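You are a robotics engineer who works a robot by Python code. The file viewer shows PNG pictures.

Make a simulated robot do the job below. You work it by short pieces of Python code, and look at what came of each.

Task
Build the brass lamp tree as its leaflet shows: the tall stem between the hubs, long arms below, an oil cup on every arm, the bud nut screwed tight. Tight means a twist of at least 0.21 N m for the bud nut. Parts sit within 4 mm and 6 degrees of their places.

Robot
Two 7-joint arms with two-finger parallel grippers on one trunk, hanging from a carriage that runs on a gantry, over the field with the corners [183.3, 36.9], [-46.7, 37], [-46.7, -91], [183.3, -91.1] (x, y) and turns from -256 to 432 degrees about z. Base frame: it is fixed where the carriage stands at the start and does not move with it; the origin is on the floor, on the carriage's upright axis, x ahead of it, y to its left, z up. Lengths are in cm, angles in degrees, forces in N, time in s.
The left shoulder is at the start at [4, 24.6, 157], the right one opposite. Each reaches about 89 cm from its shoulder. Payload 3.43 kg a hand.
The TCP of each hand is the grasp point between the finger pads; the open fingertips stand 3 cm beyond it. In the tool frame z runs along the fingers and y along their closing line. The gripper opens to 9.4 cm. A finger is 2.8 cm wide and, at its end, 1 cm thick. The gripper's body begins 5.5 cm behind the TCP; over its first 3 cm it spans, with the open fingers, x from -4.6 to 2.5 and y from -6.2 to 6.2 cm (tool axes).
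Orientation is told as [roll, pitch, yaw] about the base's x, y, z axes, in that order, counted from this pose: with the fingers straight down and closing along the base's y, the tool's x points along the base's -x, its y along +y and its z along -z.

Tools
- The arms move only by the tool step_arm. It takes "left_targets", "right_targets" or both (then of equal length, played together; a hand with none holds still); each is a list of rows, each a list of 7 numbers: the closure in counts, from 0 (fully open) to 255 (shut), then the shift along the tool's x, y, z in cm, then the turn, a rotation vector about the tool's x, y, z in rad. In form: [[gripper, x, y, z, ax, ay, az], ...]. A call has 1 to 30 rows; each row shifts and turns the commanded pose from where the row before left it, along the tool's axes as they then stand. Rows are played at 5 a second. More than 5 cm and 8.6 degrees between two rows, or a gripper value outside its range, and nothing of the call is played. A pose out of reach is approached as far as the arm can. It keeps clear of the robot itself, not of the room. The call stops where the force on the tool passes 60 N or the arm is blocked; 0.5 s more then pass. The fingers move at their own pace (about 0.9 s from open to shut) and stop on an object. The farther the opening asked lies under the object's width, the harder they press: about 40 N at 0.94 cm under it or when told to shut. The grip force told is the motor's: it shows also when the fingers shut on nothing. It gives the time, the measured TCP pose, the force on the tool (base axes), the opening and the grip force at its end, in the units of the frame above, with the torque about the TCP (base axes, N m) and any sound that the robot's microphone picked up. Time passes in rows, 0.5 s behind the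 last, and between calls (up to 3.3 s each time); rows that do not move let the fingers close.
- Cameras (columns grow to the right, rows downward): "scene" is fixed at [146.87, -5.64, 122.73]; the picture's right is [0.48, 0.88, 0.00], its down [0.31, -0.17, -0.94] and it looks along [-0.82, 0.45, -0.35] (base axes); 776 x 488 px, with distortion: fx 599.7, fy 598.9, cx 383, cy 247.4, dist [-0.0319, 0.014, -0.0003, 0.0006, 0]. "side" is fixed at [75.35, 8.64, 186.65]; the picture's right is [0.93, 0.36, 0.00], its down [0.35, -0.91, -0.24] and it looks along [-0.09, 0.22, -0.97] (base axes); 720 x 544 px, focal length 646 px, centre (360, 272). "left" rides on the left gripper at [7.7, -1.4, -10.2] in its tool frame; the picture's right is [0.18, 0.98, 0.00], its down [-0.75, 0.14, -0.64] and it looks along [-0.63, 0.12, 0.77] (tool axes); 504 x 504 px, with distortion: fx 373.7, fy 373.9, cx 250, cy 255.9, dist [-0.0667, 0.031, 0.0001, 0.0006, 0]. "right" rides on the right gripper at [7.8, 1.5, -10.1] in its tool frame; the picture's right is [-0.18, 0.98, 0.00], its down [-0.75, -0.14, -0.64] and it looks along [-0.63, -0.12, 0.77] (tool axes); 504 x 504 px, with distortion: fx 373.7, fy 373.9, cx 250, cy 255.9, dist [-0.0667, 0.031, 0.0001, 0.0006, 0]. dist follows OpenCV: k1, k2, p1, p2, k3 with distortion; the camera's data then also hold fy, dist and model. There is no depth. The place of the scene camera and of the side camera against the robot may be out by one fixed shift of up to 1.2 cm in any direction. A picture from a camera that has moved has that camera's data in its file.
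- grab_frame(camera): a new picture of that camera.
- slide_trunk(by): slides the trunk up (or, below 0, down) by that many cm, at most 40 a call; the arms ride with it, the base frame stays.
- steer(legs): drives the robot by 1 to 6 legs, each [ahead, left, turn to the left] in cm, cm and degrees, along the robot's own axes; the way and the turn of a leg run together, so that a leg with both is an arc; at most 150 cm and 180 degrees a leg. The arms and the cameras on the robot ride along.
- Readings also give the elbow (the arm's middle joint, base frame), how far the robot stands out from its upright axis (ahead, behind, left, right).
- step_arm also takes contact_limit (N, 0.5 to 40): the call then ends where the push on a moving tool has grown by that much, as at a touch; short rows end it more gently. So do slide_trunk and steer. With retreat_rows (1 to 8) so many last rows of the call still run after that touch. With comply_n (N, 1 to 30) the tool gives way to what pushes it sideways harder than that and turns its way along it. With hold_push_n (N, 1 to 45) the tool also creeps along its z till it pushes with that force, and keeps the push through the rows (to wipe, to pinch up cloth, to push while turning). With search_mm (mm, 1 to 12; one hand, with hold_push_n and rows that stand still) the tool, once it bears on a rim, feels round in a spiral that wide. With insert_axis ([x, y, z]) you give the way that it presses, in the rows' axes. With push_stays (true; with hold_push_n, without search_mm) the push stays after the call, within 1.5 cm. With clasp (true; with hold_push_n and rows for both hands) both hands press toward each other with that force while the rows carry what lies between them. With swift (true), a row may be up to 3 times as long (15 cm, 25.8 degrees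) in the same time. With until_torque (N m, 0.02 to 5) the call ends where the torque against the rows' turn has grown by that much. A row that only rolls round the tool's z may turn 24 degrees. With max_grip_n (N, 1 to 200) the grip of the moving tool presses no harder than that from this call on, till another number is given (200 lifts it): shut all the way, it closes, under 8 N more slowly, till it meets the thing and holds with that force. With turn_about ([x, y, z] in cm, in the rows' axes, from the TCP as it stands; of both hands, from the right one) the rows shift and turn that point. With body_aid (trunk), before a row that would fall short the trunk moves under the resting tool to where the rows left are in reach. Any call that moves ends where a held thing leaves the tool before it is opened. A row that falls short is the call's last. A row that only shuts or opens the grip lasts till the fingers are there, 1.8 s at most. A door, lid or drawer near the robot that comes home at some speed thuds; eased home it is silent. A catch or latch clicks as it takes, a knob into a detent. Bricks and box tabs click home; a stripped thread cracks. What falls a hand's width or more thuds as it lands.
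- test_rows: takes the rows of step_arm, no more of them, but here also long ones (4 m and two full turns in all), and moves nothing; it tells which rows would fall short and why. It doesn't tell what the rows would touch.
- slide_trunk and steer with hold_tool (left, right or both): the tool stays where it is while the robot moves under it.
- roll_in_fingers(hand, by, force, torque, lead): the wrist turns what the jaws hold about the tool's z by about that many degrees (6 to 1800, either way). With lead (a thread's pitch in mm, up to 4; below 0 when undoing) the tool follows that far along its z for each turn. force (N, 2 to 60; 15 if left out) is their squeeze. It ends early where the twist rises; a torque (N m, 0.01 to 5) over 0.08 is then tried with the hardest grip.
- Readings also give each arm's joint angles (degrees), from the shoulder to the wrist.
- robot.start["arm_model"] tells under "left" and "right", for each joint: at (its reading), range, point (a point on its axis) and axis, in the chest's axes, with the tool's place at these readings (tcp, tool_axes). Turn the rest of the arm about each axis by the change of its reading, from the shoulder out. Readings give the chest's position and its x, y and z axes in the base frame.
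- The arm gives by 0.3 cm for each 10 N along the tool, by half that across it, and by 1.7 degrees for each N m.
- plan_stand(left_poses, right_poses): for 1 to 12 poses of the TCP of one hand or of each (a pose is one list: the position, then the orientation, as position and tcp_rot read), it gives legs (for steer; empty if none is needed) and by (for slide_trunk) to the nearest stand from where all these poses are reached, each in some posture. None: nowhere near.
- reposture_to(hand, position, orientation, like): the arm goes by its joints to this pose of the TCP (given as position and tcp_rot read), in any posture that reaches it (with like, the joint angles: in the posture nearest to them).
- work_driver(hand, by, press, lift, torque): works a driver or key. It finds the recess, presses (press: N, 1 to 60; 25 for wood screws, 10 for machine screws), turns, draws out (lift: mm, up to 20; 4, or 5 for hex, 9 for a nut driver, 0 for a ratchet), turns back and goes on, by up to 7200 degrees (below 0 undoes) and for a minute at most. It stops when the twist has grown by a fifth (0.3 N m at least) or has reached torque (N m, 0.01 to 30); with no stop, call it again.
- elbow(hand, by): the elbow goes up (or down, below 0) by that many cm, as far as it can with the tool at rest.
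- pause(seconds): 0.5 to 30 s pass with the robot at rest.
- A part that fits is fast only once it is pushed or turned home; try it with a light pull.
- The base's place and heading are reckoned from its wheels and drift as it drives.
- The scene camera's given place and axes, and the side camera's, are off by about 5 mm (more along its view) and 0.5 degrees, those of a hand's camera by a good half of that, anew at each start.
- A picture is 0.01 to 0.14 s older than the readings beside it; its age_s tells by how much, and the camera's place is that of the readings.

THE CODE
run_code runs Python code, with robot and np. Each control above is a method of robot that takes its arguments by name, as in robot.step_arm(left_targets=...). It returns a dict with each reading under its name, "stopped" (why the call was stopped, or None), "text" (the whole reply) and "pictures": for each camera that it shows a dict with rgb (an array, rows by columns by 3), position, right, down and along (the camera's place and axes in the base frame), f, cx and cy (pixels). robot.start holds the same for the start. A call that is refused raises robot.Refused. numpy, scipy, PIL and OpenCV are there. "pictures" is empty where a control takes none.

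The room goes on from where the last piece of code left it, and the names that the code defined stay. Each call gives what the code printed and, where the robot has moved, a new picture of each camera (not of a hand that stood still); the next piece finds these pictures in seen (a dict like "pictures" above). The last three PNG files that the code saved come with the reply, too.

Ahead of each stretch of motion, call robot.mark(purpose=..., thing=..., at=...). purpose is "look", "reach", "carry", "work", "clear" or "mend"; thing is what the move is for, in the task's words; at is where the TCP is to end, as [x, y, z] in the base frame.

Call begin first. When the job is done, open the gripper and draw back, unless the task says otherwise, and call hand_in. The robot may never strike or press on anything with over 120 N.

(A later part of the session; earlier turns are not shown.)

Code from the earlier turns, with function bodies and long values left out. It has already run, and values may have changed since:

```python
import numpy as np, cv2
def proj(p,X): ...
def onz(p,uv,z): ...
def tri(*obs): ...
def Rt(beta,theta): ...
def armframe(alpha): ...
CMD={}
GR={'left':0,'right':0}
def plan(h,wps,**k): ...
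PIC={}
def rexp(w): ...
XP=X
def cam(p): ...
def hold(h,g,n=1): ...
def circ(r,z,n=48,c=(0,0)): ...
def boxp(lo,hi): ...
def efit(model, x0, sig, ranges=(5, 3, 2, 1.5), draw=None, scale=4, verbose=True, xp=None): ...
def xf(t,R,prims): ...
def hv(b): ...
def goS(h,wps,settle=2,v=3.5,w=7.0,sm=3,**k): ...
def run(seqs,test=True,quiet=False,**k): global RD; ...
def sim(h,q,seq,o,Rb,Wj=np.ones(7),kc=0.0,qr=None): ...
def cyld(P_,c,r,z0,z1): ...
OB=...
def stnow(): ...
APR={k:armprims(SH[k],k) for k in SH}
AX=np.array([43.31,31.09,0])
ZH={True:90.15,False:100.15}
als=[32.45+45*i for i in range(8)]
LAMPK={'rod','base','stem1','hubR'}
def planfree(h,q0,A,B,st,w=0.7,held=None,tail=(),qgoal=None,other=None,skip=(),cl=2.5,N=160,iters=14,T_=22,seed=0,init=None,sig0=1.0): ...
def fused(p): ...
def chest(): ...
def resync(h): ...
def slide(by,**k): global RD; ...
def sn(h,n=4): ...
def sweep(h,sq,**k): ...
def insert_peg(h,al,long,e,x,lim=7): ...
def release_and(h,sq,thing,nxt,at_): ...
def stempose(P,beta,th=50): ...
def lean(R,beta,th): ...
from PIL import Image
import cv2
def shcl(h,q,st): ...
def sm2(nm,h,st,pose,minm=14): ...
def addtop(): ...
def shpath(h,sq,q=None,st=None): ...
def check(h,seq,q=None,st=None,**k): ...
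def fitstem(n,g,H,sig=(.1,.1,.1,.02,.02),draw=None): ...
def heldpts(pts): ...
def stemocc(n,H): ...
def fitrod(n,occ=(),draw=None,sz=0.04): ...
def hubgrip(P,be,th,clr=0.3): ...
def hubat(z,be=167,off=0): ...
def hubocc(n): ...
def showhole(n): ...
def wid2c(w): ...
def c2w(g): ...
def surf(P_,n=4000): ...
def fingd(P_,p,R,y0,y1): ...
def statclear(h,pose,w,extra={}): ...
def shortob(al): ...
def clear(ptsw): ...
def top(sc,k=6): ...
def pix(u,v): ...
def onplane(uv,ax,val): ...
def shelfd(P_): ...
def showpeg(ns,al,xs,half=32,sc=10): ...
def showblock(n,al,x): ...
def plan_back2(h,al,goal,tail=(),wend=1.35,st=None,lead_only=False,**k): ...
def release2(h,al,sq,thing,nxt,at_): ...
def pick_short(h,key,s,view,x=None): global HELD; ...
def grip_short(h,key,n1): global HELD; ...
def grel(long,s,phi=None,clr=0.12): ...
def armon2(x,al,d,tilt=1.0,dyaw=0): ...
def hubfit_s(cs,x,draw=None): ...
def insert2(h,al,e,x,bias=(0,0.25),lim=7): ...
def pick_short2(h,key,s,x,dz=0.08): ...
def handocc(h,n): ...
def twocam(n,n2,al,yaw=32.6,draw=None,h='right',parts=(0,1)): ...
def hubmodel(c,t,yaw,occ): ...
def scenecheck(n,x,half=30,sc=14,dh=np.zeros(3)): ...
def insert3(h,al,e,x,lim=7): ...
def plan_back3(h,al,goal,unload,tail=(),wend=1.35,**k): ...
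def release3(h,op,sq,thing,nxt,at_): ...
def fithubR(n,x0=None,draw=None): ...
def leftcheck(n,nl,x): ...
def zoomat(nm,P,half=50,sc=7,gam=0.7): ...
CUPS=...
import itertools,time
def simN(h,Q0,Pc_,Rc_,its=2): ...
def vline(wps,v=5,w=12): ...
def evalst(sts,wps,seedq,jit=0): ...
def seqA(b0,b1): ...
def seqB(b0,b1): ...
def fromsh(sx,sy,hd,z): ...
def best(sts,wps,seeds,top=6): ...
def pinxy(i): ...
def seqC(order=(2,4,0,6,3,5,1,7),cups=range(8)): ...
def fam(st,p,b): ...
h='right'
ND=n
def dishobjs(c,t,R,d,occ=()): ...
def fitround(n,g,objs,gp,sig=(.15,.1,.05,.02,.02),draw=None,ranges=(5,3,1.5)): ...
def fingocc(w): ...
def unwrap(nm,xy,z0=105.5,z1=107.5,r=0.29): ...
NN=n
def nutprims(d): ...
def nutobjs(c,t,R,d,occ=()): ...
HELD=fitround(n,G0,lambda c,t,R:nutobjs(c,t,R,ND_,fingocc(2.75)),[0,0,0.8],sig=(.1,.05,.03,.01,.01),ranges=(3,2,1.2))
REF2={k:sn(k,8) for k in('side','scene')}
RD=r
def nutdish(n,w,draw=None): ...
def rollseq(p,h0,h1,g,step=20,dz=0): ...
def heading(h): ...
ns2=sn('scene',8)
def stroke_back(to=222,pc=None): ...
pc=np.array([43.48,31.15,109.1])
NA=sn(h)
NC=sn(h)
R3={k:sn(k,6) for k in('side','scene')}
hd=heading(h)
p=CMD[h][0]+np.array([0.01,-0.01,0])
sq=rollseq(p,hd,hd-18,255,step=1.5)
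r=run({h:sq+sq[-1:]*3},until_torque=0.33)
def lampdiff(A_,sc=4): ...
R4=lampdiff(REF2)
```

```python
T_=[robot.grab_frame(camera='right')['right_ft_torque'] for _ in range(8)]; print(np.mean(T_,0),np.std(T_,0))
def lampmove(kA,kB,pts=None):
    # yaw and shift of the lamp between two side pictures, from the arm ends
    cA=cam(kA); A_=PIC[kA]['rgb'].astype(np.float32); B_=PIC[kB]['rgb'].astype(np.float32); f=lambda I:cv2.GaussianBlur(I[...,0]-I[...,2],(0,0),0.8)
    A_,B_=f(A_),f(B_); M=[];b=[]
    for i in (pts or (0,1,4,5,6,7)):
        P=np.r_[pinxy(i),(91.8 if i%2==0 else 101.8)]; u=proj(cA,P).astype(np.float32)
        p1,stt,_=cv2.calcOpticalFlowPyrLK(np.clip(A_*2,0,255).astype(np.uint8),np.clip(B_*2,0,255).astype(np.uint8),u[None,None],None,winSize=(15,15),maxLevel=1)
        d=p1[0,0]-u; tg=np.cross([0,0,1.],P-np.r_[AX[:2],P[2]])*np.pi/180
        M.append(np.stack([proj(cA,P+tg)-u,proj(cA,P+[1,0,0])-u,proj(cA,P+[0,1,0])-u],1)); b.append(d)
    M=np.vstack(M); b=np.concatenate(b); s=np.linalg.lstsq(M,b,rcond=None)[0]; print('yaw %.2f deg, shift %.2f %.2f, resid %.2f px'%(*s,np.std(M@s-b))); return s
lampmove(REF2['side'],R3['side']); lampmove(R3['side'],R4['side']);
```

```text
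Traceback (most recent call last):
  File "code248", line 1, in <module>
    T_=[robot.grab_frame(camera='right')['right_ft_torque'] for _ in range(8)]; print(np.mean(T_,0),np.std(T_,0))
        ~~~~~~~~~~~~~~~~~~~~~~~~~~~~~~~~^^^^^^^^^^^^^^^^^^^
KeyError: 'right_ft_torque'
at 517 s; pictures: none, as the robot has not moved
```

```python
def lampmove(kA,kB,pts=None):
    cA=cam(kA); A_=PIC[kA]['rgb'].astype(np.float32); B_=PIC[kB]['rgb'].astype(np.float32); f=lambda I:cv2.GaussianBlur(I[...,0]-I[...,2],(0,0),0.8)
    A_,B_=f(A_),f(B_); M=[];b=[]
    for i in (pts or (0,1,4,5,6,7)):
        P=np.r_[pinxy(i),(91.8 if i%2==0 else 101.8)]; u=proj(cA,P).astype(np.float32)
        p1,stt,_=cv2.calcOpticalFlowPyrLK(np.clip(A_*2,0,255).astype(np.uint8),np.clip(B_*2,0,255).astype(np.uint8),u[None,None],None,winSize=(15,15),maxLevel=1)
        d=p1[0,0]-u; tg=np.cross([0,0,1.],P-np.r_[AX[:2],P[2]])*np.pi/180
        M.append(np.stack([proj(cA,P+tg)-u,proj(cA,P+[1,0,0])-u,proj(cA,P+[0,1,0])-u],1)); b.append(d)
    M=np.vstack(M); b=np.concatenate(b); s=np.linalg.lstsq(M,b,rcond=None)[0]; print('yaw %.2f deg, shift %.2f %.2f, resid %.2f px'%(*s,np.std(M@s-b))); return s
lampmove(REF2['side'],R3['side']); lampmove(R3['side'],R4['side']);
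```

```text
yaw -0.11 deg, shift -0.01 0.01, resid 0.16 px
yaw -0.32 deg, shift -0.06 -0.03, resid 0.75 px
at 517 s; pictures: none, as the robot has not moved
```

```python
def tighten(deg,tq,step=2.0,**k):
    global R4
    hd=heading(h); c0=CMD[h]; hc=np.degrees(np.arctan2(c0[1][1,0],c0[1][0,0])); sq=rollseq(c0[0],hc,hc-deg,255,step=step)
    r=run({h:sq},until_torque=tq,**k) if tq else run({h:sq},**k)
    print('heading',round(hd,1),'->',round(heading(h),1),'torque',r['right_ft_torque'],'force',r['right_ft_force'],[l for l in r['text'].split('\n') if 'sound' in l or 'heard' in l])
    N_={k:sn(k,4) for k in('side','scene')}; lampmove(R4['side'],N_['side']); R4=N_; return r
r=tighten(24,0.3)
```

```text
t 519.9 chest z 160.39 
  ! stops so far: 1
  right [ 43.43  31.15 109.08] err [ 0.01  0.   -0.05] [ 0.05 -0.14  0.36] F [0.7, 1.1, 0.0] T [-0.12, 0.04, 0.19] w 2.76 39.6 
    q [59.5, 35.2, -88.6, 83.4, -70.1, -22.4, 36.5] elb [69.12, 37.79, 145.47]
heading 83.7 -> 59.9 torque [-0.12, 0.04, 0.19] force [0.7, 1.1, 0.0] []
yaw -0.41 deg, shift -0.01 -0.01, resid 0.25 px
at 520 s; pictures: scene, right, side
```

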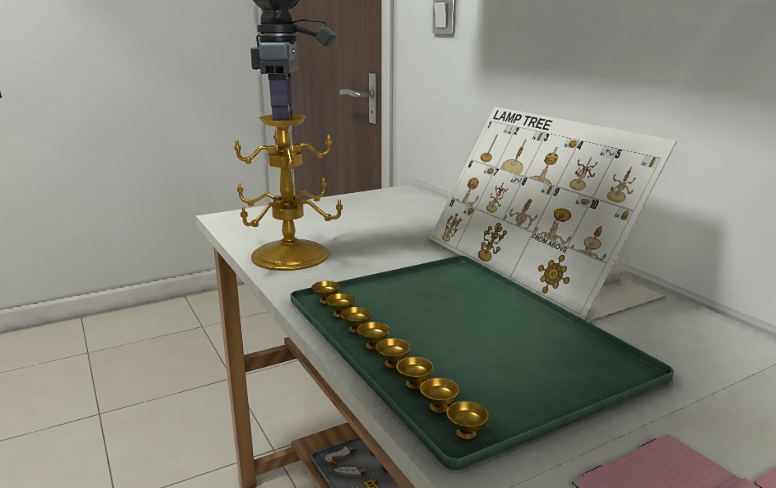

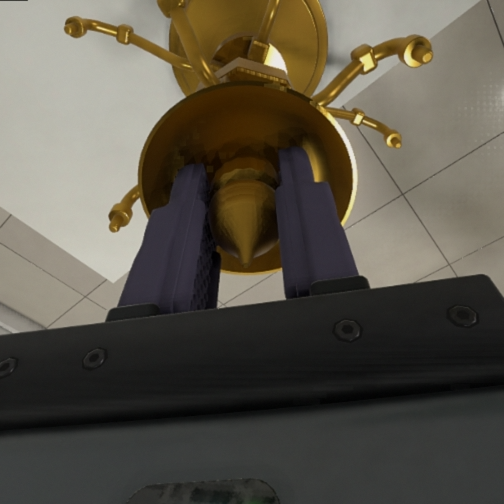

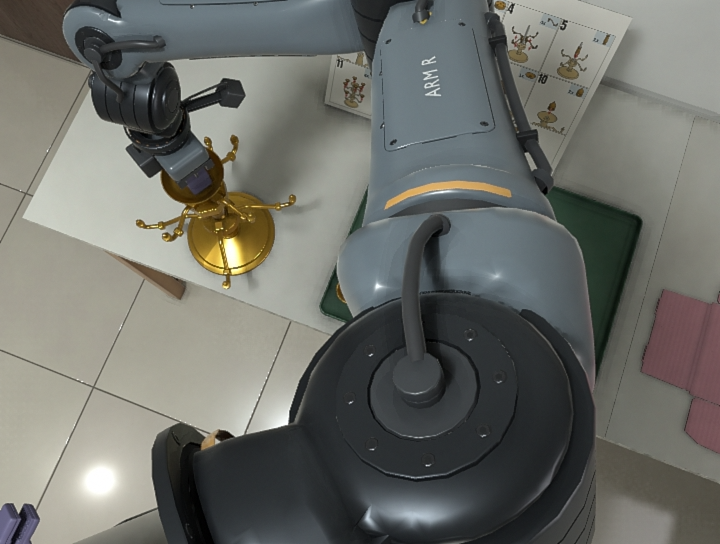

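```python
r=tighten(20,0.34)
```

```text
t 522.2 chest z 160.39 
  ! stops so far: 1
  right [ 43.42  31.21 109.11] err [-0.    0.06  0.02] [ 0.07 -0.15  0.6 ] F [-1.1, 1.9, -1.7] T [0.01, 0.03, 0.23] w 2.76 40.1 
    q [57.2, 35.2, -84.8, 82.9, -71.8, -24.3, 54.7] elb [69.49, 37.5, 144.8]
heading 59.9 -> 40.3 torque [0.01, 0.03, 0.23] force [-1.1, 1.9, -1.7] []
yaw -0.48 deg, shift -0.00 0.01, resid 0.15 px
at 522 s; pictures: scene, right, side
```

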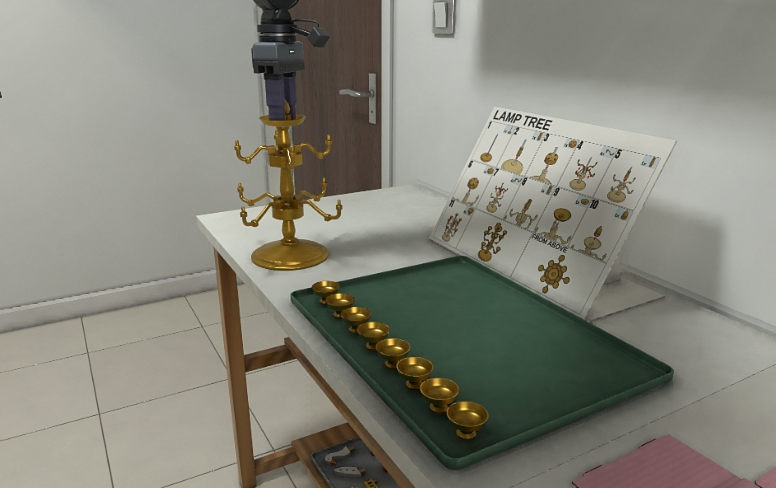

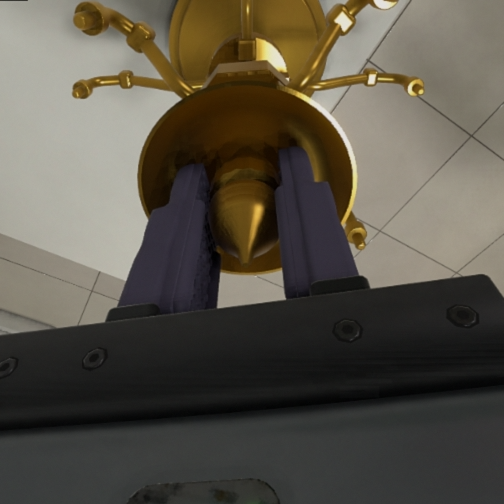

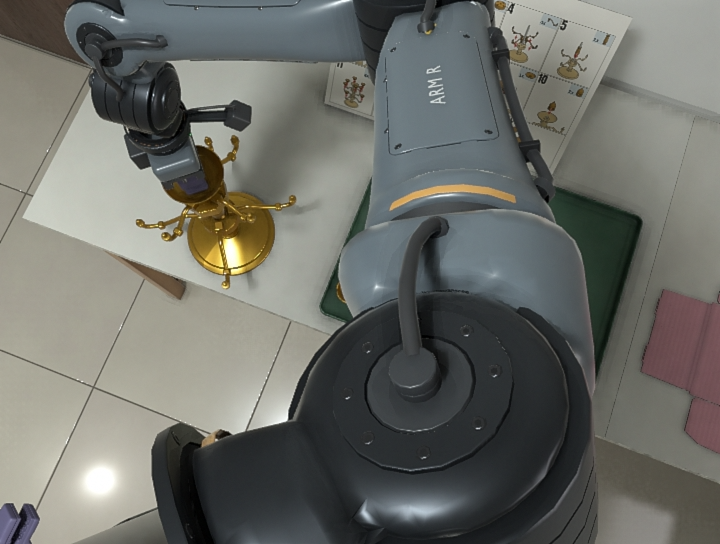

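```python
na=sn(h,8); r=tighten(26,0.38); nb=sn(h,8)
ims=[]
for k in(NC,na,nb):
    im=cv2.resize(PIC[k]['rgb'][145:225,205:285],None,fx=7,fy=7,interpolation=cv2.INTER_CUBIC); ims.append((255*(np.clip(im/160.,0,1))**0.8).astype(np.uint8))
Image.fromarray(np.hstack(ims)).save('a.png')
```

```text
t 525.0 chest z 160.39 
  ! stops so far: 1
  right [ 43.48  31.16 109.11] err [ 0.05 -0.03  0.01] [0.1  0.18 0.19] F [-0.6, -0.1, 0.5] T [0.0, 0.05, 0.32] w 2.76 39.7 
    q [54.8, 35.3, -81.1, 82.9, -73.0, -26.3, 79.5] elb [70.21, 37.09, 143.97]
heading 40.3 -> 14.2 torque [0.0, 0.05, 0.32] force [-0.6, -0.1, 0.5] []
yaw 1.00 deg, shift -0.20 -0.72, resid 7.15 px
at 525 s; pictures: scene, right, side, a.png
```

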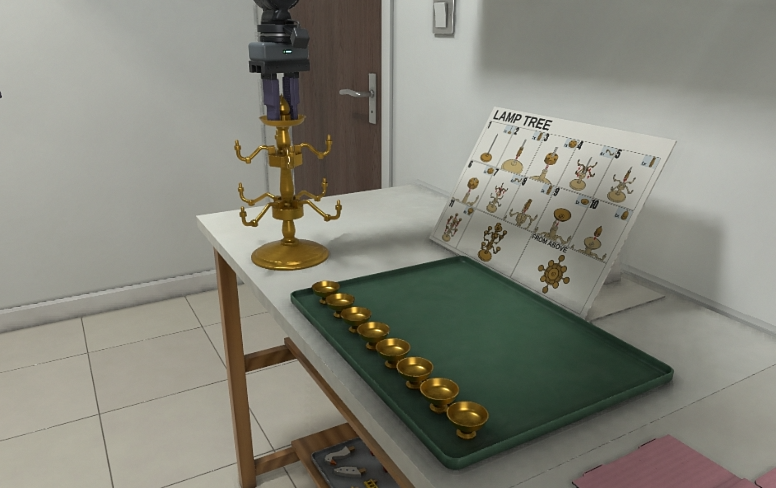

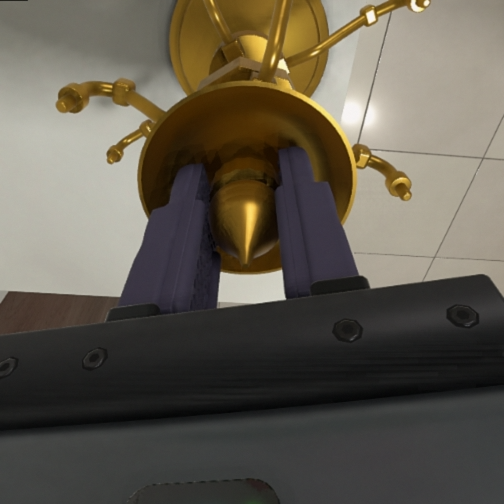

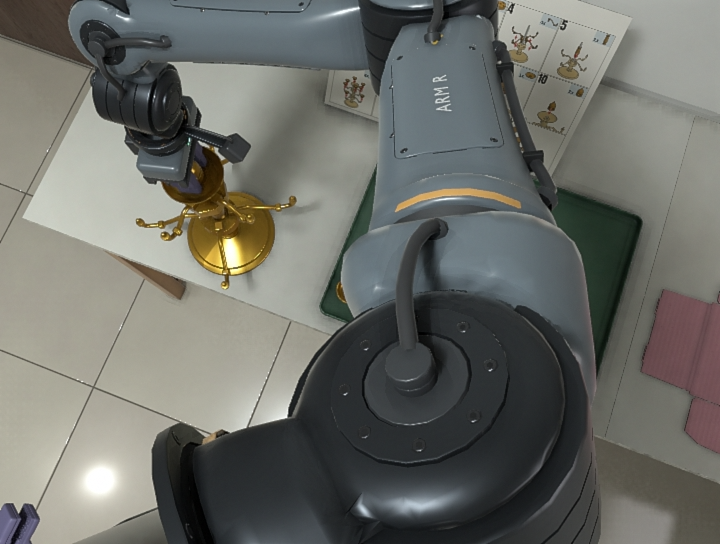

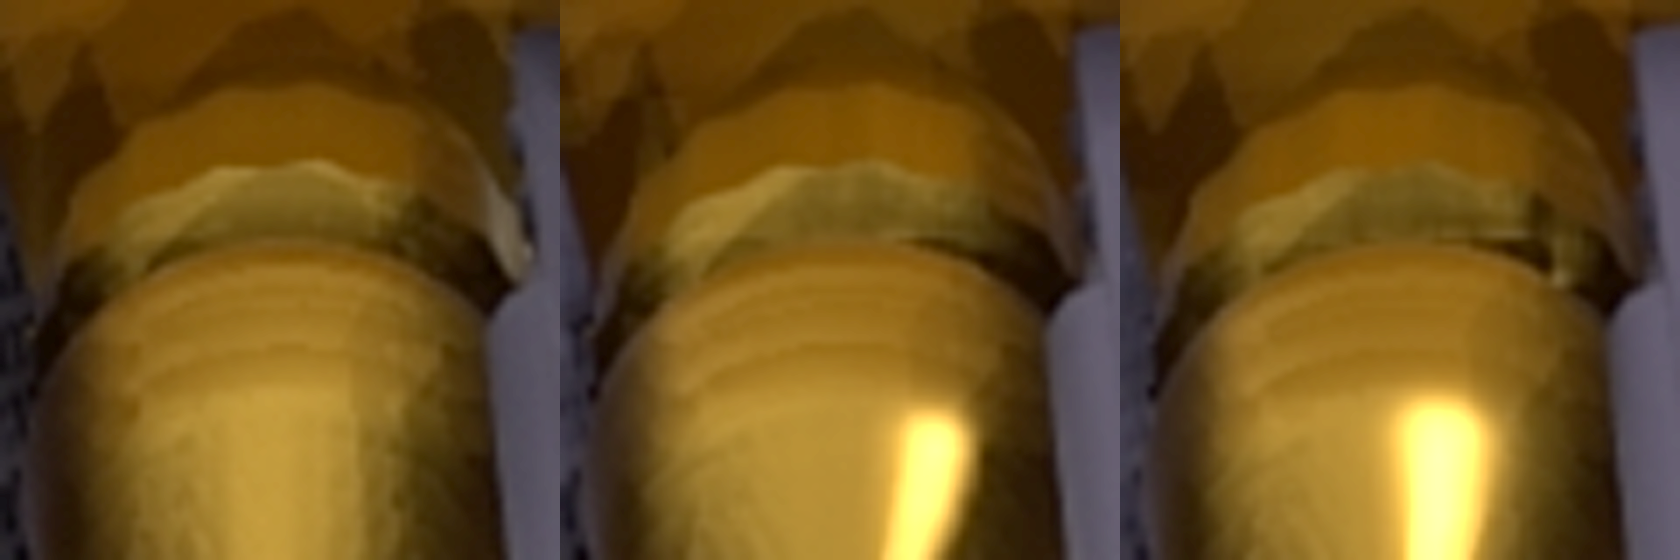

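```python
lampmove(REF2['side'],R4['side'],pts=(0,4,5,6,7))
def cupprims(d):
    rr,H,rf,hf,r1,z1,r2,z2=d
    return [np.vstack([circ(rr,H),circ(rr,H-0.1),circ(r2,z2),circ(r1,z1),circ(0.6,0.8)]),np.vstack([circ(rf,0),circ(rf,hf),circ(0.55,0.6)])]
def cupobjs(c,t,R,d,occ=(),foot=True):
    P_=xf(t,R,cupprims(d)); o=[(c,xf(t,R,[circ(d[0],d[1],72)]),'gold',occ)]
    return o+([(c,P_[1:],'gold',list(occ)+P_[:1])] if foot else [])
c1,c2=cam(ND),cam(NN); cs=cam(ns2)
f1=xf(*fused(PIC[ND]),fingocc(9.25)); f2=xf(*fused(PIC[NN]),fingocc(4.63))
def m(x):
    d=[x[0],x[1],x[2],x[3],1.35,1.3,1.98,2.0]; o=[]
    for j,i in enumerate((5,6)):
        t=np.r_[x[4+2*j:6+2*j],80.32]; o+=cupobjs(c1,t,np.eye(3),d,f1)+cupobjs(c2,t+[x[8],x[9],0],np.eye(3),d,f2)
    return o
x=efit(m,[2.25,2.73,1.05,0.25,*CUPS[5],*CUPS[6],0,0],[.1,.15,.15,.1,.3,.3,.3,.3,.07,.07],ranges=(5,3,2,1.5),draw='b.png')
a,u6=zoomat(ns2,[101,28,82],55,8); b,u7=zoomat(NN,[106,26,81.5],55,8); Image.fromarray(np.hstack([a,b])).save('a.png'); print(u6,u7)
```

```text
yaw -1.73 deg, shift -0.02 -0.03, resid 0.27 px
fit n 472 rms 0.14 x [2.301, 2.502, 1.119, 0.25, 93.412, 28.174, 98.882, 28.149, -0.18, -0.048] sd [0.005, 0.033, 0.024, 0.1, 0.005, 0.028, 0.012, 0.028, 0.015, 0.006]
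[393 352] [167 219]
at 525 s; pictures: b.png, a.png
```

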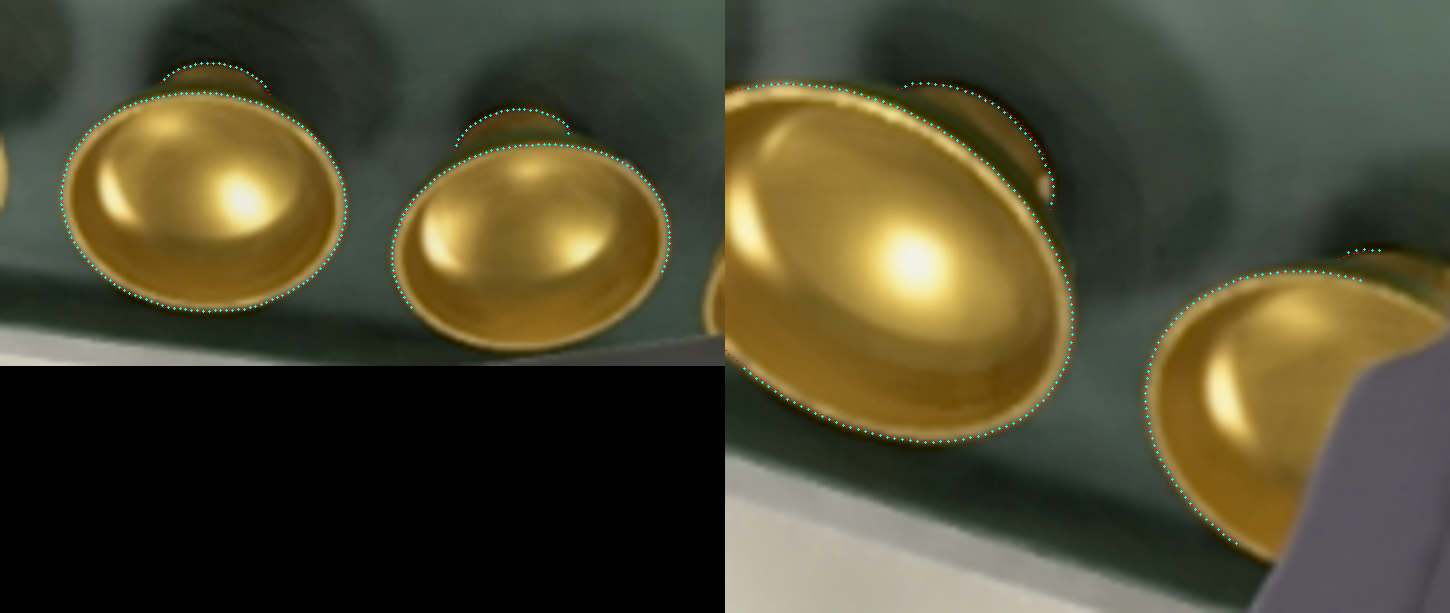

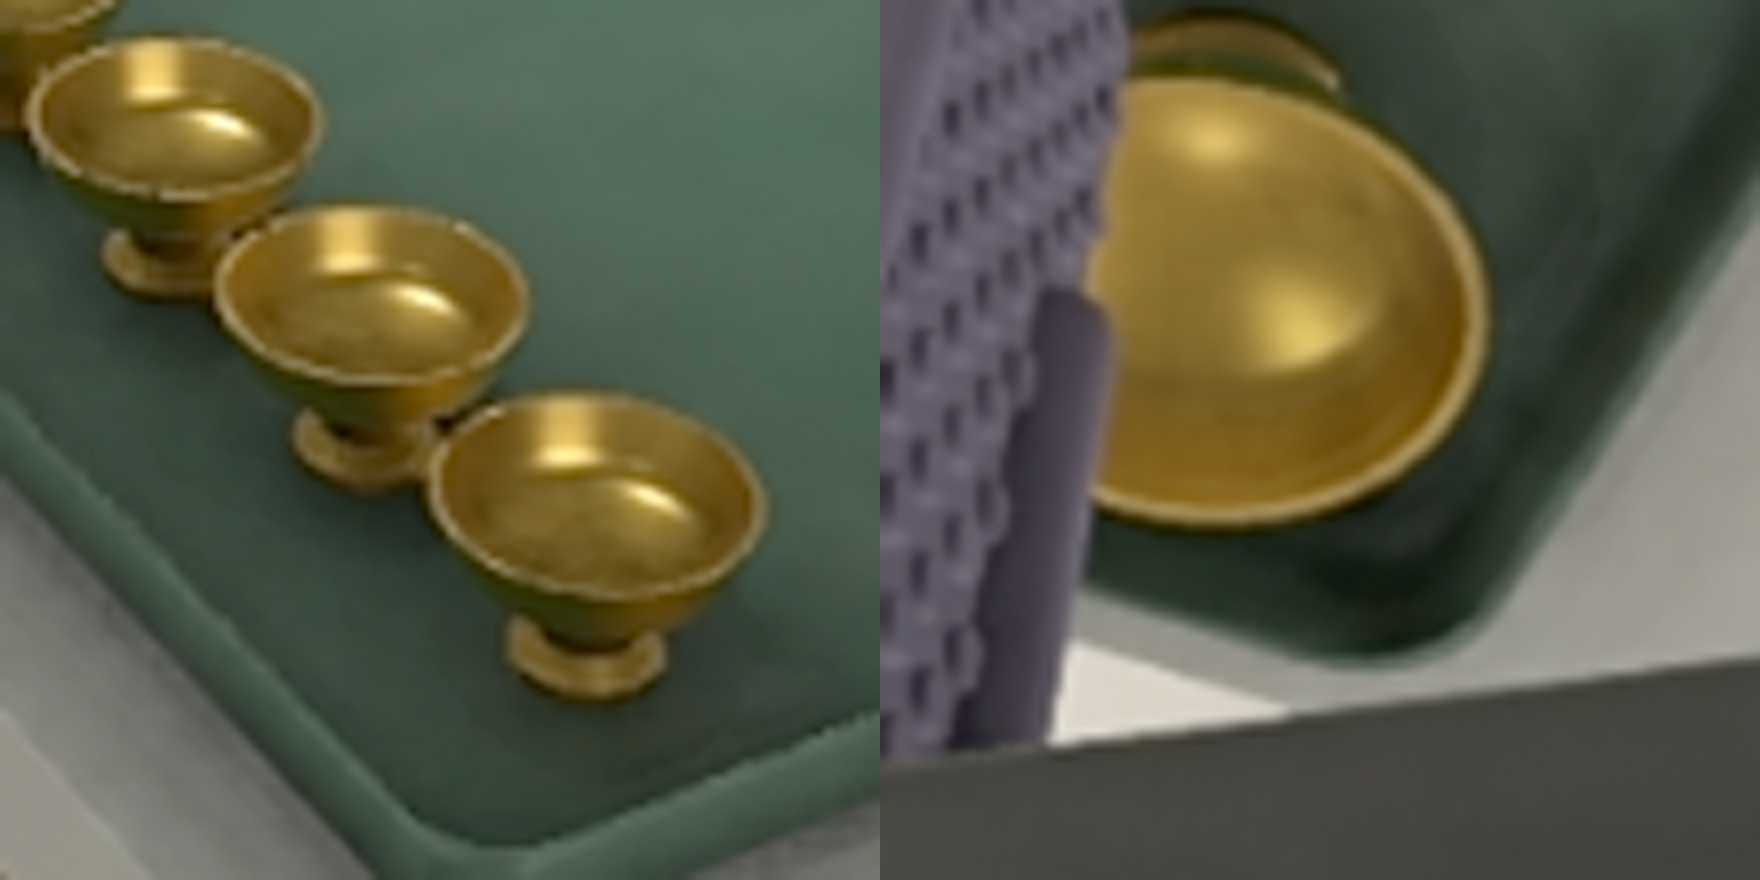

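```python
def m(x):
    d=[x[0],x[1],x[2],x[3],1.35,1.3,1.98,2.0]; o=[]
    for j,i in enumerate((5,6)):
        t=np.r_[x[4+2*j:6+2*j],80.32]; o+=cupobjs(c1,t,np.eye(3),d,f1)+cupobjs(c2,t+[x[8],x[9],0],np.eye(3),d,f2)
    t=np.r_[x[10:12],80.32+x[12]]; o+=cupobjs(cs,t,np.eye(3),d)
    return o
x=efit(m,[2.28,2.6,1.1,0.2,93.4,28.25,98.85,28.25,0,0,*CUPS[7],0],[.1,.15,.1,.1,.3,.3,.3,.3,.1,.1,.3,.3,.05],ranges=(3,2,1.5),draw='b.png')
print('tray corner',tri((cs,u6+np.array([492,858])/8-.44),(c2,u7+np.array([1415-880,650])/8-.44)))
print('front rim line in hand picture at z 81.0/81.5/82:',[onz(c2,u7+np.array([1200-880,618])/8-.44,z).round(2) for z in(81,81.5,82)],[onz(cs,u6+np.array([200,590])/8-.44,z).round(2) for z in(81,81.5,82)])
```

```text
fit n 563 rms 0.16 x [2.297, 2.53, 1.093, 0.19, 93.411, 28.199, 98.872, 28.174, -0.168, -0.049, 103.83, 28.483, -0.009] sd [0.004, 0.027, 0.02, 0.099, 0.005, 0.023, 0.011, 0.023, 0.013, 0.006, 0.058, 0.047, 0.047]
tray corner (array([107.77,  23.98,  81.5 ]), [0.05, 0.05])
front rim line in hand picture at z 81.0/81.5/82: [array([105.89,  22.98,  81.  ]), array([105.75,  23.49,  81.5 ]), array([105.61,  23.99,  82.  ])] [array([100.97,  24.  ,  81.  ]), array([101.51,  23.65,  81.5 ]), array([102.06,  23.29,  82.  ])]
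at 525 s; pictures: b.png
```

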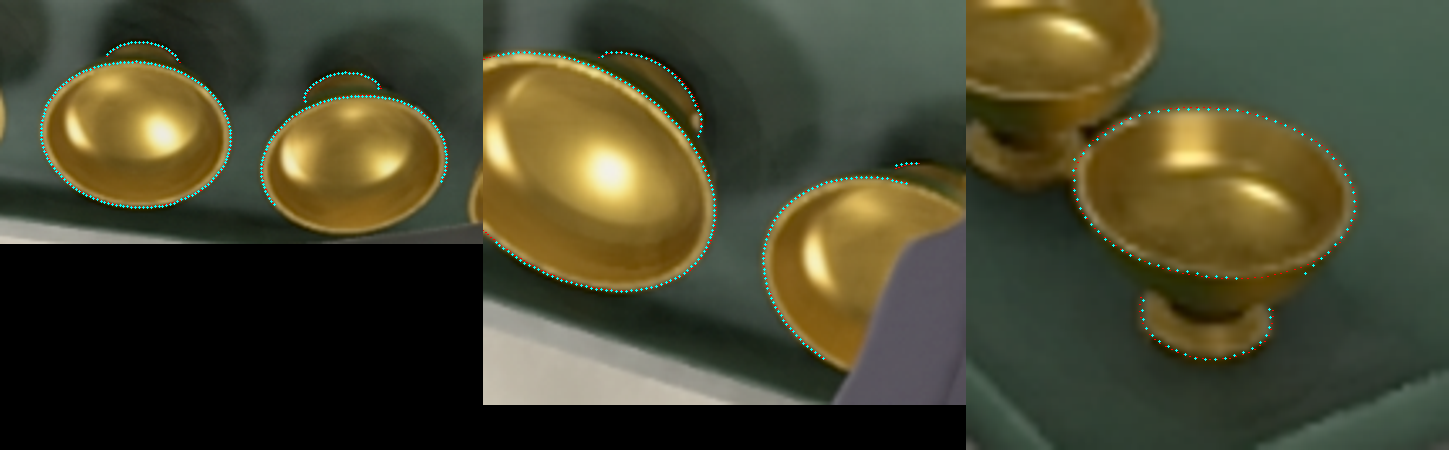

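```python
for L in(True,False):
    print(len(APR[L]))
    for P_ in APR[L][-3:]: print(P_.min(0),P_.max(0))
print(XP if np.size(XP)<60 else type(XP))
```

```text
18
[ 6.53 -0.46 -1.24] [ 7.45  0.46 -0.11]
[ 8.86 -0.6   1.46] [10.07  0.6   2.09]
[ 9.16 -0.3   2.09] [9.77 0.3  3.08]
18
[ 3.88 -0.49 -1.29] [ 4.85  0.49 -0.14]
[ 5.35 -0.6   1.42] [6.56 0.6  2.07]
[ 5.65 -0.3   2.07] [6.26 0.3  3.05]
{'H0': array([45.17, 32.24, 90.23]), 'H1': array([42.16, 32.91, 90.23]), 'H2': array([41.49, 29.91, 90.22]), 'H3': array([44.5 , 29.24, 90.22]), 'L0b': array([65.04, 37.52, 80.9 ]), 'L0c': array([74.52, 36.39, 81.06]), 'L0k': array([72.05, 38.85, 81.04]), 'L1b': array([65.11, 43.11, 81.02]), 'L1blk': array([65.1 , 37.47, 81.42]), 'L1c': array([74.54, 42.  , 81.02]), 'L1k': array([72.07, 44.44, 81.02]), 'L1pin': array([74.5 , 35.14, 80.94]), 'L2c': array([74.56, 47.59, 81.01]), 'L2k': array([72.09, 50.04, 81.02]), 'L2pin': array([74.55, 40.71, 80.98]), 'L3c': array([74.58, 53.18, 81.01]), 'L3k': array([72.1 , 55.64, 81.  ]), 'L3pin': array([74.54, 46.36, 80.9 ]), 'L4blk': array([65.1 , 54.25, 81.52]), 'L4pin': array([74.57, 51.93, 80.97]), 'S0c': array([85.28, 36.26, 81.04]), 'S0k': array([83.69, 38.77, 81.01]), 'S1b': array([79.31, 43.04, 80.95]), 'S1blk': array([79.3 , 37.41, 81.52]), 'S1c': array([85.3 , 41.87, 81.02]), 'S1k': array([83.68, 44.38, 80.99]), 'S1pin': array([85.26, 35.07, 80.98]), 'S2b': array([79.37, 48.62, 80.99]), 'S2c': array([85.31, 47.49, 81.  ]), 'S2k': array([83.72, 49.98, 81.01]), 'S2pin': array([85.25, 40.68, 80.96]), 'S3b': array([79.39, 54.23, 80.97]), 'S3c': array([85.33, 53.09, 81.01]), 'S3k': array([83.73, 55.59, 80.98]), 'S3pin': array([85.31, 46.27, 80.98]), 'S4blk': array([79.36, 54.12, 81.52]), 'S4pin': array([85.33, 51.87, 80.98]), 'cup1': array([66.36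, 28.44, 83.  ]), 'dishboss': array([93.77, 36.09, 81.14]), 'dishrim': array([93.82, 36.06, 81.71]), 'dot': array([82.31, 61.64, 84.34]), 'hO1': array([101.25,  46.4 ,  82.35]), 'hO2': array([104.38,  46.37,  82.36]), 'hO3': array([104.37,  43.26,  82.38]), 'hO4': array([101.25,  43.28,  82.34]), 'hR+x': array([96.07, 46.64, 82.33]), 'hR+y': array([93.54, 48.47, 82.31]), 'hR-x': array([91.71, 45.95, 82.3 ]), 'hR-y': array([94.24, 44.11, 82.32]), 'hubO': array([102.79,  44.83,  82.35]), 'hubR': array([93.88, 46.3 , 82.3 ]), 'junc': array([74.29, 59.78, 81.05]), 'lcorn': array([90.37, 59.67, 81.21]), 'rodbase': array([43.14, 31.25, 82.8 ]), 'rodtop': array([ 43.16,  31.14, 107.  ]), 'stem1': array([92.33, 53.41, 85.34]), 'stem2': array([104.34,  53.34,  85.37]), 'stemT': array([98.34, 53.37, 88.36]), 'L2b': array([65.14, 48.71, 81.02]), 'L3b': array([65.16, 54.27, 81.04]), 'S0b': array([79.35, 37.41, 81.01]), 'c0': array([66.23, 28.53, 83.05]), 'c1': array([71.64, 28.51, 83.07]), 'c2': array([77.05, 28.48, 83.06]), 'c3': array([82.45, 28.44, 83.07]), 'c4': array([87.74, 28.32, 83.27])}
at 525 s; pictures: none, as the robot has not moved
```

```python
AXF=np.array([43.46,31.12,0]); PO={True:np.array([9.465,0,2.09]),False:np.array([5.955,0,2.07])}
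def armpose(i,yaw,droop,d=np.zeros(3),y0=-1.7):
    long=i%2==0; A=armframe(als[i]+y0); t=AXF+d+[0,0,ZH[long]]+2.2*A[:,0]; return t,armframe(als[i]+y0+yaw)@rexp([0,np.radians(droop),0])
views=[(R4['scene'],0),(R4['side'],0),(nb,0),(na,0.45),(NC,1.6),(NA,1.7)]
cams=[cam(k) for k,_ in views]
core=[np.vstack([circ(4.3,106.7,24,AXF[:2]),circ(3.3,105.2,24,AXF[:2])]),np.vstack([circ(3.3,100.2,24,AXF[:2]),circ(3.3,98.1,24,AXF[:2])]),np.vstack([circ(3,90.2,24,AXF[:2]),circ(3,88.1,24,AXF[:2])]),np.vstack([circ(1.4,105,24,AXF[:2]),circ(1.4,82,24,AXF[:2])]),np.vstack([circ(7.4,80,24,AXF[:2]),circ(7.4,81,24,AXF[:2])])]
hocc=[[],xf(*fused(PIC[nb]),[boxp((-5,-6,-25),(10.5,6,-5))])]+[xf(*fused(PIC[k]),fingocc(2.7)) for k,_ in views[2:]]
def m(x):
    o=[]
    for j,(c,(k,dy)) in enumerate(zip(cams,views)):
        d=x[16+3*j:19+3*j]
        for i in range(8): o.append((c,xf(*armpose(i,x[i],x[8+i],d,-1.7+dy),APR[i%2==0][-9:]),'gold',core+hocc[j]))
    return o
t0=time.time()
x=efit(m,[0]*8+[2.4]*8+[0]*18,[2.5]*8+[1]*8+[.3,.3,.2]*2+[.08,.08,.08]*4,ranges=(4,2.5,1.5),verbose=True); XA=x.copy(); print(time.time()-t0)
def pinworld(i):
    t,R=armpose(i,XA[i],XA[8+i]); return t+R@PO[i%2==0],R
for i in range(8): print(i,round(als[i]),'yaw %.1f droop %.1f'%(XA[i],XA[8+i]),pinworld(i)[0])
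```

```text
fit n 1347 rms 0.37 x [-1.418, 0.547, -1.645, 1.081, -1.741, 3.921, -0.881, 0.341, 1.836, 2.43, 1.895, 1.884, 2.217, 1.932, 2.042, 2.51, 0.258, -0.155, -0.065, -0.267, -0.033, -0.025, 0.009, 0.025, 0.143, -0.029, 0.088, 0.12, -0.041, 0.005, 0.162, -0.167, -0.03, 0.15] sd [0.132, 0.186, 0.065, 0.15, 0.09, 0.106, 0.066, 0.238, 0.224, 0.362, 0.197, 0.396, 0.219, 0.231, 0.181, 0.868, 0.127, 0.047, 0.043, 0.049, 0.032, 0.135, 0.011, 0.007, 0.018, 0.011, 0.008, 0.022, 0.01, 0.014, 0.024, 0.011, 0.007, 0.024]
32.810494899749756
0 32 yaw -1.4 droop 1.8 [53.66 36.91 91.94]
1 77 yaw 0.5 droop 2.4 [ 45.43  39.12 101.92]
2 122 yaw -1.6 droop 1.9 [37.7  41.34 91.93]
3 167 yaw 1.1 droop 1.9 [ 35.47  33.03 101.97]
4 212 yaw -1.7 droop 2.2 [33.23 25.37 91.87]
5 257 yaw 3.9 droop 1.9 [ 41.84  23.06 101.97]
6 302 yaw -0.9 droop 2.0 [49.33 20.96 91.9 ]
7 347 yaw 0.3 droop 2.5 [ 51.46  29.13 101.91]
at 525 s; pictures: none, as the robot has not moved
```

```python
OB['nutL']=lambda P_:cyld(P_,AXF,1.4,105.9,110.7); LAMPK.add('nutL')
CD=[2.29,2.6,1.1,0.2,1.35,1.3,1.98,2.0]
HEAD={0:30,1:76,2:119,3:167,4:209,5:252,6:-55,7:-14}
st=stnow()
for z_ in(160.4,156.5):
    s=(*st[:3],z_); print(z_)
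    for i in range(8):
        P,_=pinworld(i); print('  ',i,fam(s,P+[0,0,4.8],HEAD[i]),fam(s,P+[0,0,8.9],HEAD[i]))
    print('   cup0',fam(s,(66.2,28.5,85),0),'cup7',fam(s,(104.1,28.3,85),0))
for i in(0,1,5,6):
    P,_=pinworld(i); print(i,statclear(h,(P+[0,0,4.8],Rt(HEAD[i],0)),5.6))
```

```text
160.4
   0 ([54, 41, -105, 72, -45, -14, 52], 39, 15) ([57, 45, -103, 81, -50, -17, 55], 34, 13)
   1 ([72, 36, -114, 75, -54, -6, 17], 30, 13) ([76, 39, -111, 81, -59, -7, 19], 25, 12)
   2 None ([64, 12, -117, 32, -51, 11, -37], 30, 17)
   3 ([74, 17, -118, 62, -54, 1, -66], 29, 19) ([81, 19, -121, 70, -55, 3, -61], 26, 17)
   4 ([47, 3, -73, 31, -55, -30, -145], 26, 27) ([66, 6, -118, 51, -52, -1, -106], 29, 25)
   5 ([75, 22, -121, 88, -53, -12, -134], 26, 17) ([76, 26, -114, 93, -61, -14, -133], 23, 15)
   6 ([47, 30, -99, 82, -52, -31, 151], 32, 19) ([57, 31, -109, 91, -53, -28, 162], 31, 16)
   7 ([69, 43, -113, 98, -54, -20, 119], 30, 12) ([77, 44, -117, 105, -57, -18, 124], 27, 11)
   cup0 ([25, 42, -90, 67, -27, -23, 64], 57, 21) cup7 ([-8, 57, -93, 56, 10, 1, 54], 54, 24)
156.5
   0 ([60, 45, -108, 81, -48, -15, 56], 36, 13) ([66, 48, -111, 89, -51, -15, 61], 33, 12)
   1 ([77, 39, -113, 81, -58, -6, 19], 26, 12) ([84, 41, -116, 87, -59, -3, 23], 25, 11)
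   2 ([64, 12, -118, 31, -50, 12, -37], 29, 19) ([70, 19, -115, 46, -54, 6, -33], 30, 16)
   3 ([79, 20, -117, 69, -58, 0, -63], 26, 17) ([87, 21, -124, 76, -56, 5, -57], 23, 16)
   4 ([63, 7, -111, 49, -55, -5, -111], 29, 25) ([70, 10, -116, 60, -55, -3, -103], 29, 22)
   5 ([79, 24, -118, 94, -58, -12, -131], 26, 16) ([87, 24, -122, 100, -57, -8, -126], 25, 15)
   6 ([62, 29, -117, 91, -49, -24, 166], 30, 16) ([60, 34, -106, 97, -59, -28, 167], 25, 15)
   7 ([77, 44, -117, 104, -56, -18, 124], 28, 11) ([86, 44, -123, 110, -57, -14, 129], 24, 11)
   cup0 ([28, 47, -92, 78, -30, -27, 69], 54, 19) cup7 ([-9, 65, -91, 69, 10, -3, 52], 56, 22)
0 fing-A32 1.9, body-A347 2.8, box-dishL 2.9, box-A347 3.3, body-A77 3.4, wrist-dishL 3.5, fing-A347 4.0
1 fing-A77 2.2, box-nutL 2.9, fing-dishL 3.2
5 fing-A257 2.3, fing-dishL 2.8, box-nutL 2.9
6 fing-A302 2.1, box-dishL 2.9, body-A347 2.9, box-A257 3.2, body-A257 3.2, wrist-dishL 3.5
at 525 s; pictures: none, as the robot has not moved
```

```python
WO=5.8; ZG=85.0
def rot_to(a,b):
    v=np.cross(a,b); s=np.linalg.norm(v); return np.eye(3) if s<1e-9 else rexp(v/s*np.arctan2(s,a@b))
def cuppose(P,axis,b):
    R=Rt(b,0); R=rot_to(R@HELD[1][:,2],axis)@R; return np.array(P)-R@HELD[0],R
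def fitcup(n,xy,draw=None):
    c=cam(n); fo=xf(*fused(PIC[n]),fingocc(WO))
    return efit(lambda x:cupobjs(c,x,np.eye(3),CD,fo,foot=False),[*xy,80.32],[.3,.3,.05],ranges=(6,3,1.5),draw=draw)
resync(h); p,R=CMD[h]; hd=heading(h); g0=GR[h]; g=wid2c(4.0); GR[h]=g
lead=[(p+[0,0,2.0],R,g,1.0),(p+[0,0,3.2]+3.5*hv(hd),R,g,2.2)]
q=sim(h,RD['right_joint angles'],plan(h,lead),*chest())[-1][0]
b0=22; gC=(np.r_[CUPS[0],ZG+8.2],Rt(b0,0)); w_=planfree(h,q,lead[-1][:2],gC,stnow(),w=5.8,cl=4,iters=14,sig0=.4,qgoal=np.array([45,45,-110,85,-35,-25,50.]))
w_=[(a,b,wid2c(4.0+(WO-4.0)*min(1,(i+1)/8))) for i,(a,b) in enumerate(w_)]
sq=plan(h,lead+w_); check(h,sq); GR[h]=g0
robot.mark(purpose='clear',thing='bud nut',at=lead[-1][0].tolist())
r=run({h:hold(h,g,1)},quiet=True); print(RD['right_grip_width'],RD['right_ft_force'],RD['right_ft_torque'])
robot.mark(purpose='reach',thing='first oil cup',at=[*CUPS[0],ZG])
r=sweep(h,sq); r=slide(156.4-RD['chest position'][2]); n=sn(h); xc=fitcup(n,CUPS[0],'b.png')
```

```text
plan cost 18.6 clear 2.0 margin 11 [[53, 34, 110], [58, 35, 106], [61, 33, 102], [63, 31, 99], [65, 30, 95]]
 rows 15 min margin 8 (j5 row 3) max err 0.00 end q [ 30.  53. -91.  89. -35. -30.  50.] elbow [ 85.  36. 141.] max dq 6
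   near: fing-dishL -0.2@0, fing-nutL 0.6@0, fing-rod 1.4@0, fing-stem2L 1.5@0, fing-A347 3.8@6
   shelf 12.8@6 elbow [ 81.  40. 146.] min j2 35
4.0 [0.4, 1.0, -0.7] [-0.03, -0.01, -0.01]
t 529.9 chest z 160.44 
  ! stops so far: 1
  right [66.16 28.32 93.45] err [-0.07 -0.2   0.25] [-0.15 -0.14 -0.55] F [0.19, -0.09, -0.21] T [-0.01, 0.01, -0.04] w 5.83 0.1 
    q [33.4, 53.0, -95.1, 89.2, -34.4, -29.4, 53.1] elb [84.43, 36.6, 141.1]
t 531.0 chest z 156.39 
  ! stops so far: 1
  left [ 45.25 -14.54 110.04] err [-0.    0.    0.04] [0. 0. 0.] F [0.6, -0.9, -0.4] T [0.02, -0.03, -0.04] w 0.94 0.1 
    q [-39.0, 32.9, -16.1, 94.0, -41.1, 57.3, 110.0] elb [50.79, -53.93, 131.98]
  right [66.18 28.31 89.38] err [0. 0. 0.] [0. 0. 0.] F [0.2, 0.9, -1.1] T [-0.01, -0.03, 0.0] w 5.83 0.1 
    q [34.4, 52.8, -96.8, 89.0, -33.8, -28.9, 53.7] elb [84.25, 36.36, 137.11]
fit n 198 rms 0.16 x [66.266, 28.427, 80.203] sd [0.007, 0.004, 0.016]
at 531 s; pictures: scene, right, left, side, b.png
```

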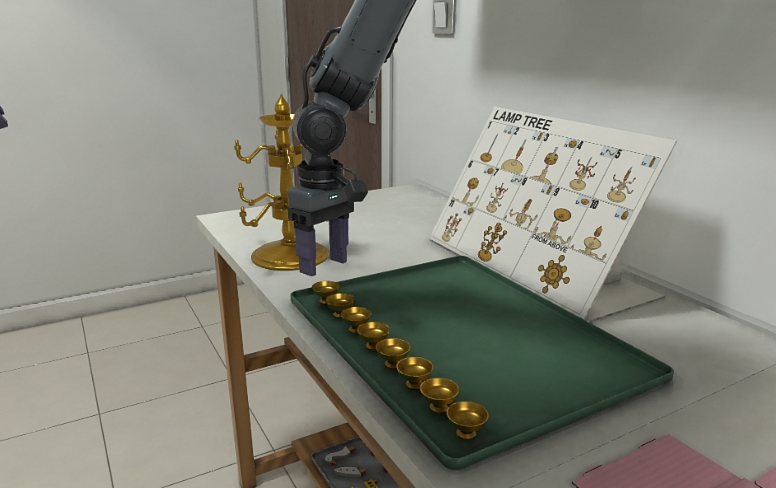

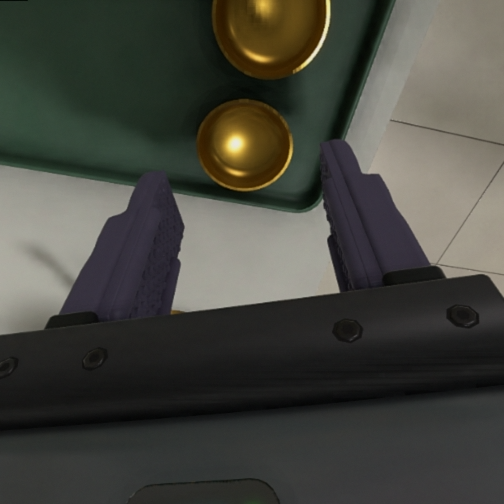

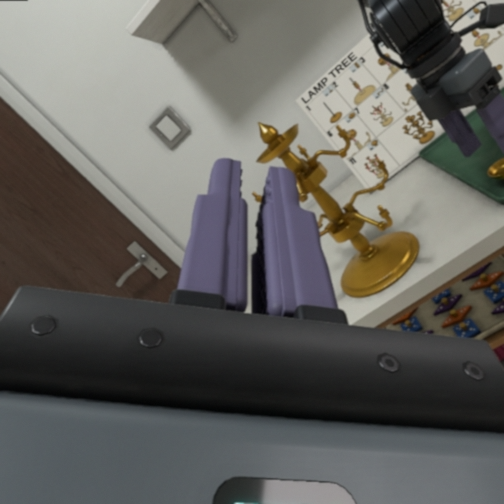

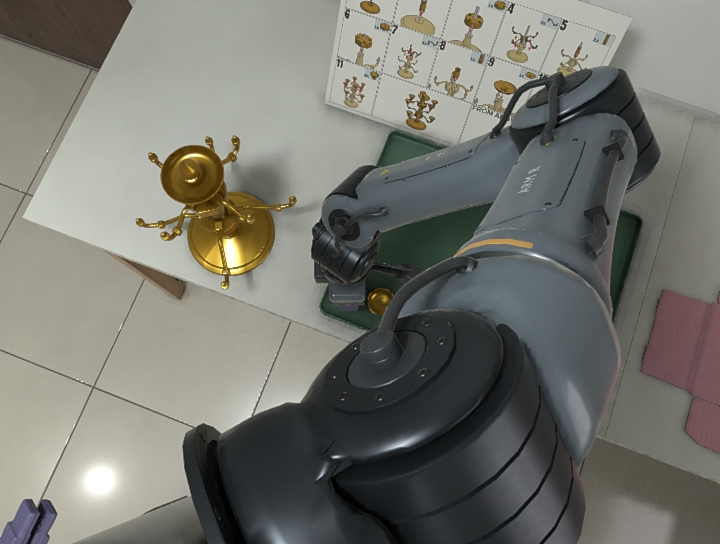

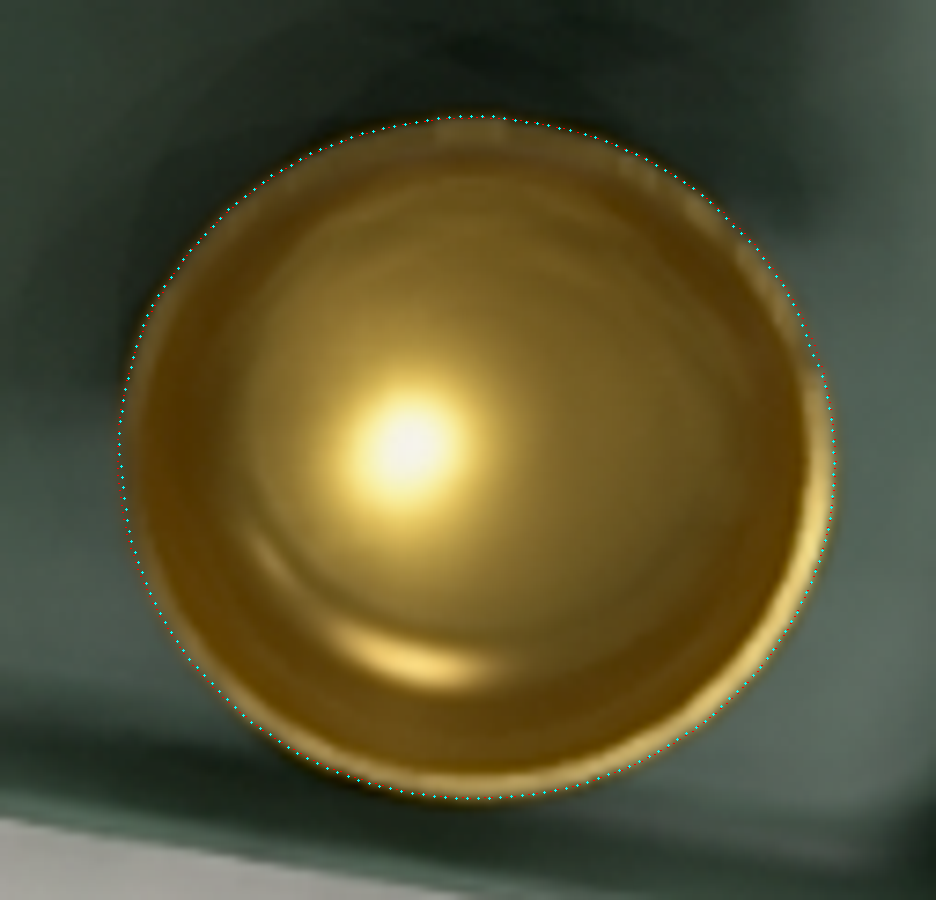

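```python
n0=n; R=Rt(b0,0); pg=np.r_[xc[:2]+0.03*hv(b0)[:2],ZG]
r=goS(h,[(pg+[0,0,1.5],R,wid2c(WO),1.6),(pg,R,wid2c(WO),0.9)],sm=2,settle=2); n=sn(h)
c1,c2=cam(n0),cam(n); fo=xf(*fused(PIC[n]),fingocc(WO))
x=efit(lambda x:[(c,[circ(x[3],x[2],72,c=x[:2])],'gold',o) for c,o in((c1,()),(c2,fo))],[*xc[:2],82.9,2.28],[.3,.3,.3,.1],ranges=(4,2,1.5),draw='b.png')
t,Rr=fused(PIC[n]); print('rim in tool',Rr.T@(x[:3]-t))
```

```text
t 532.5 chest z 156.39 
  ! stops so far: 1
  right [66.15 28.53 85.03] err [-0.15  0.09  0.03] [-0.06  0.28  0.05] F [0.1, -0.19, 0.07] T [-0.03, -0.01, -0.02] w 5.83 0.0 
    q [31.6, 47.3, -97.4, 78.6, -28.8, -25.3, 49.3] elb [82.84, 34.88, 134.57]
fit n 357 rms 0.31 x [66.553, 28.568, 83.585, 2.155] sd [0.021, 0.005, 0.037, 0.007]
rim in tool [0.4  0.11 1.44]
at 533 s; pictures: scene, right, side, b.png
```

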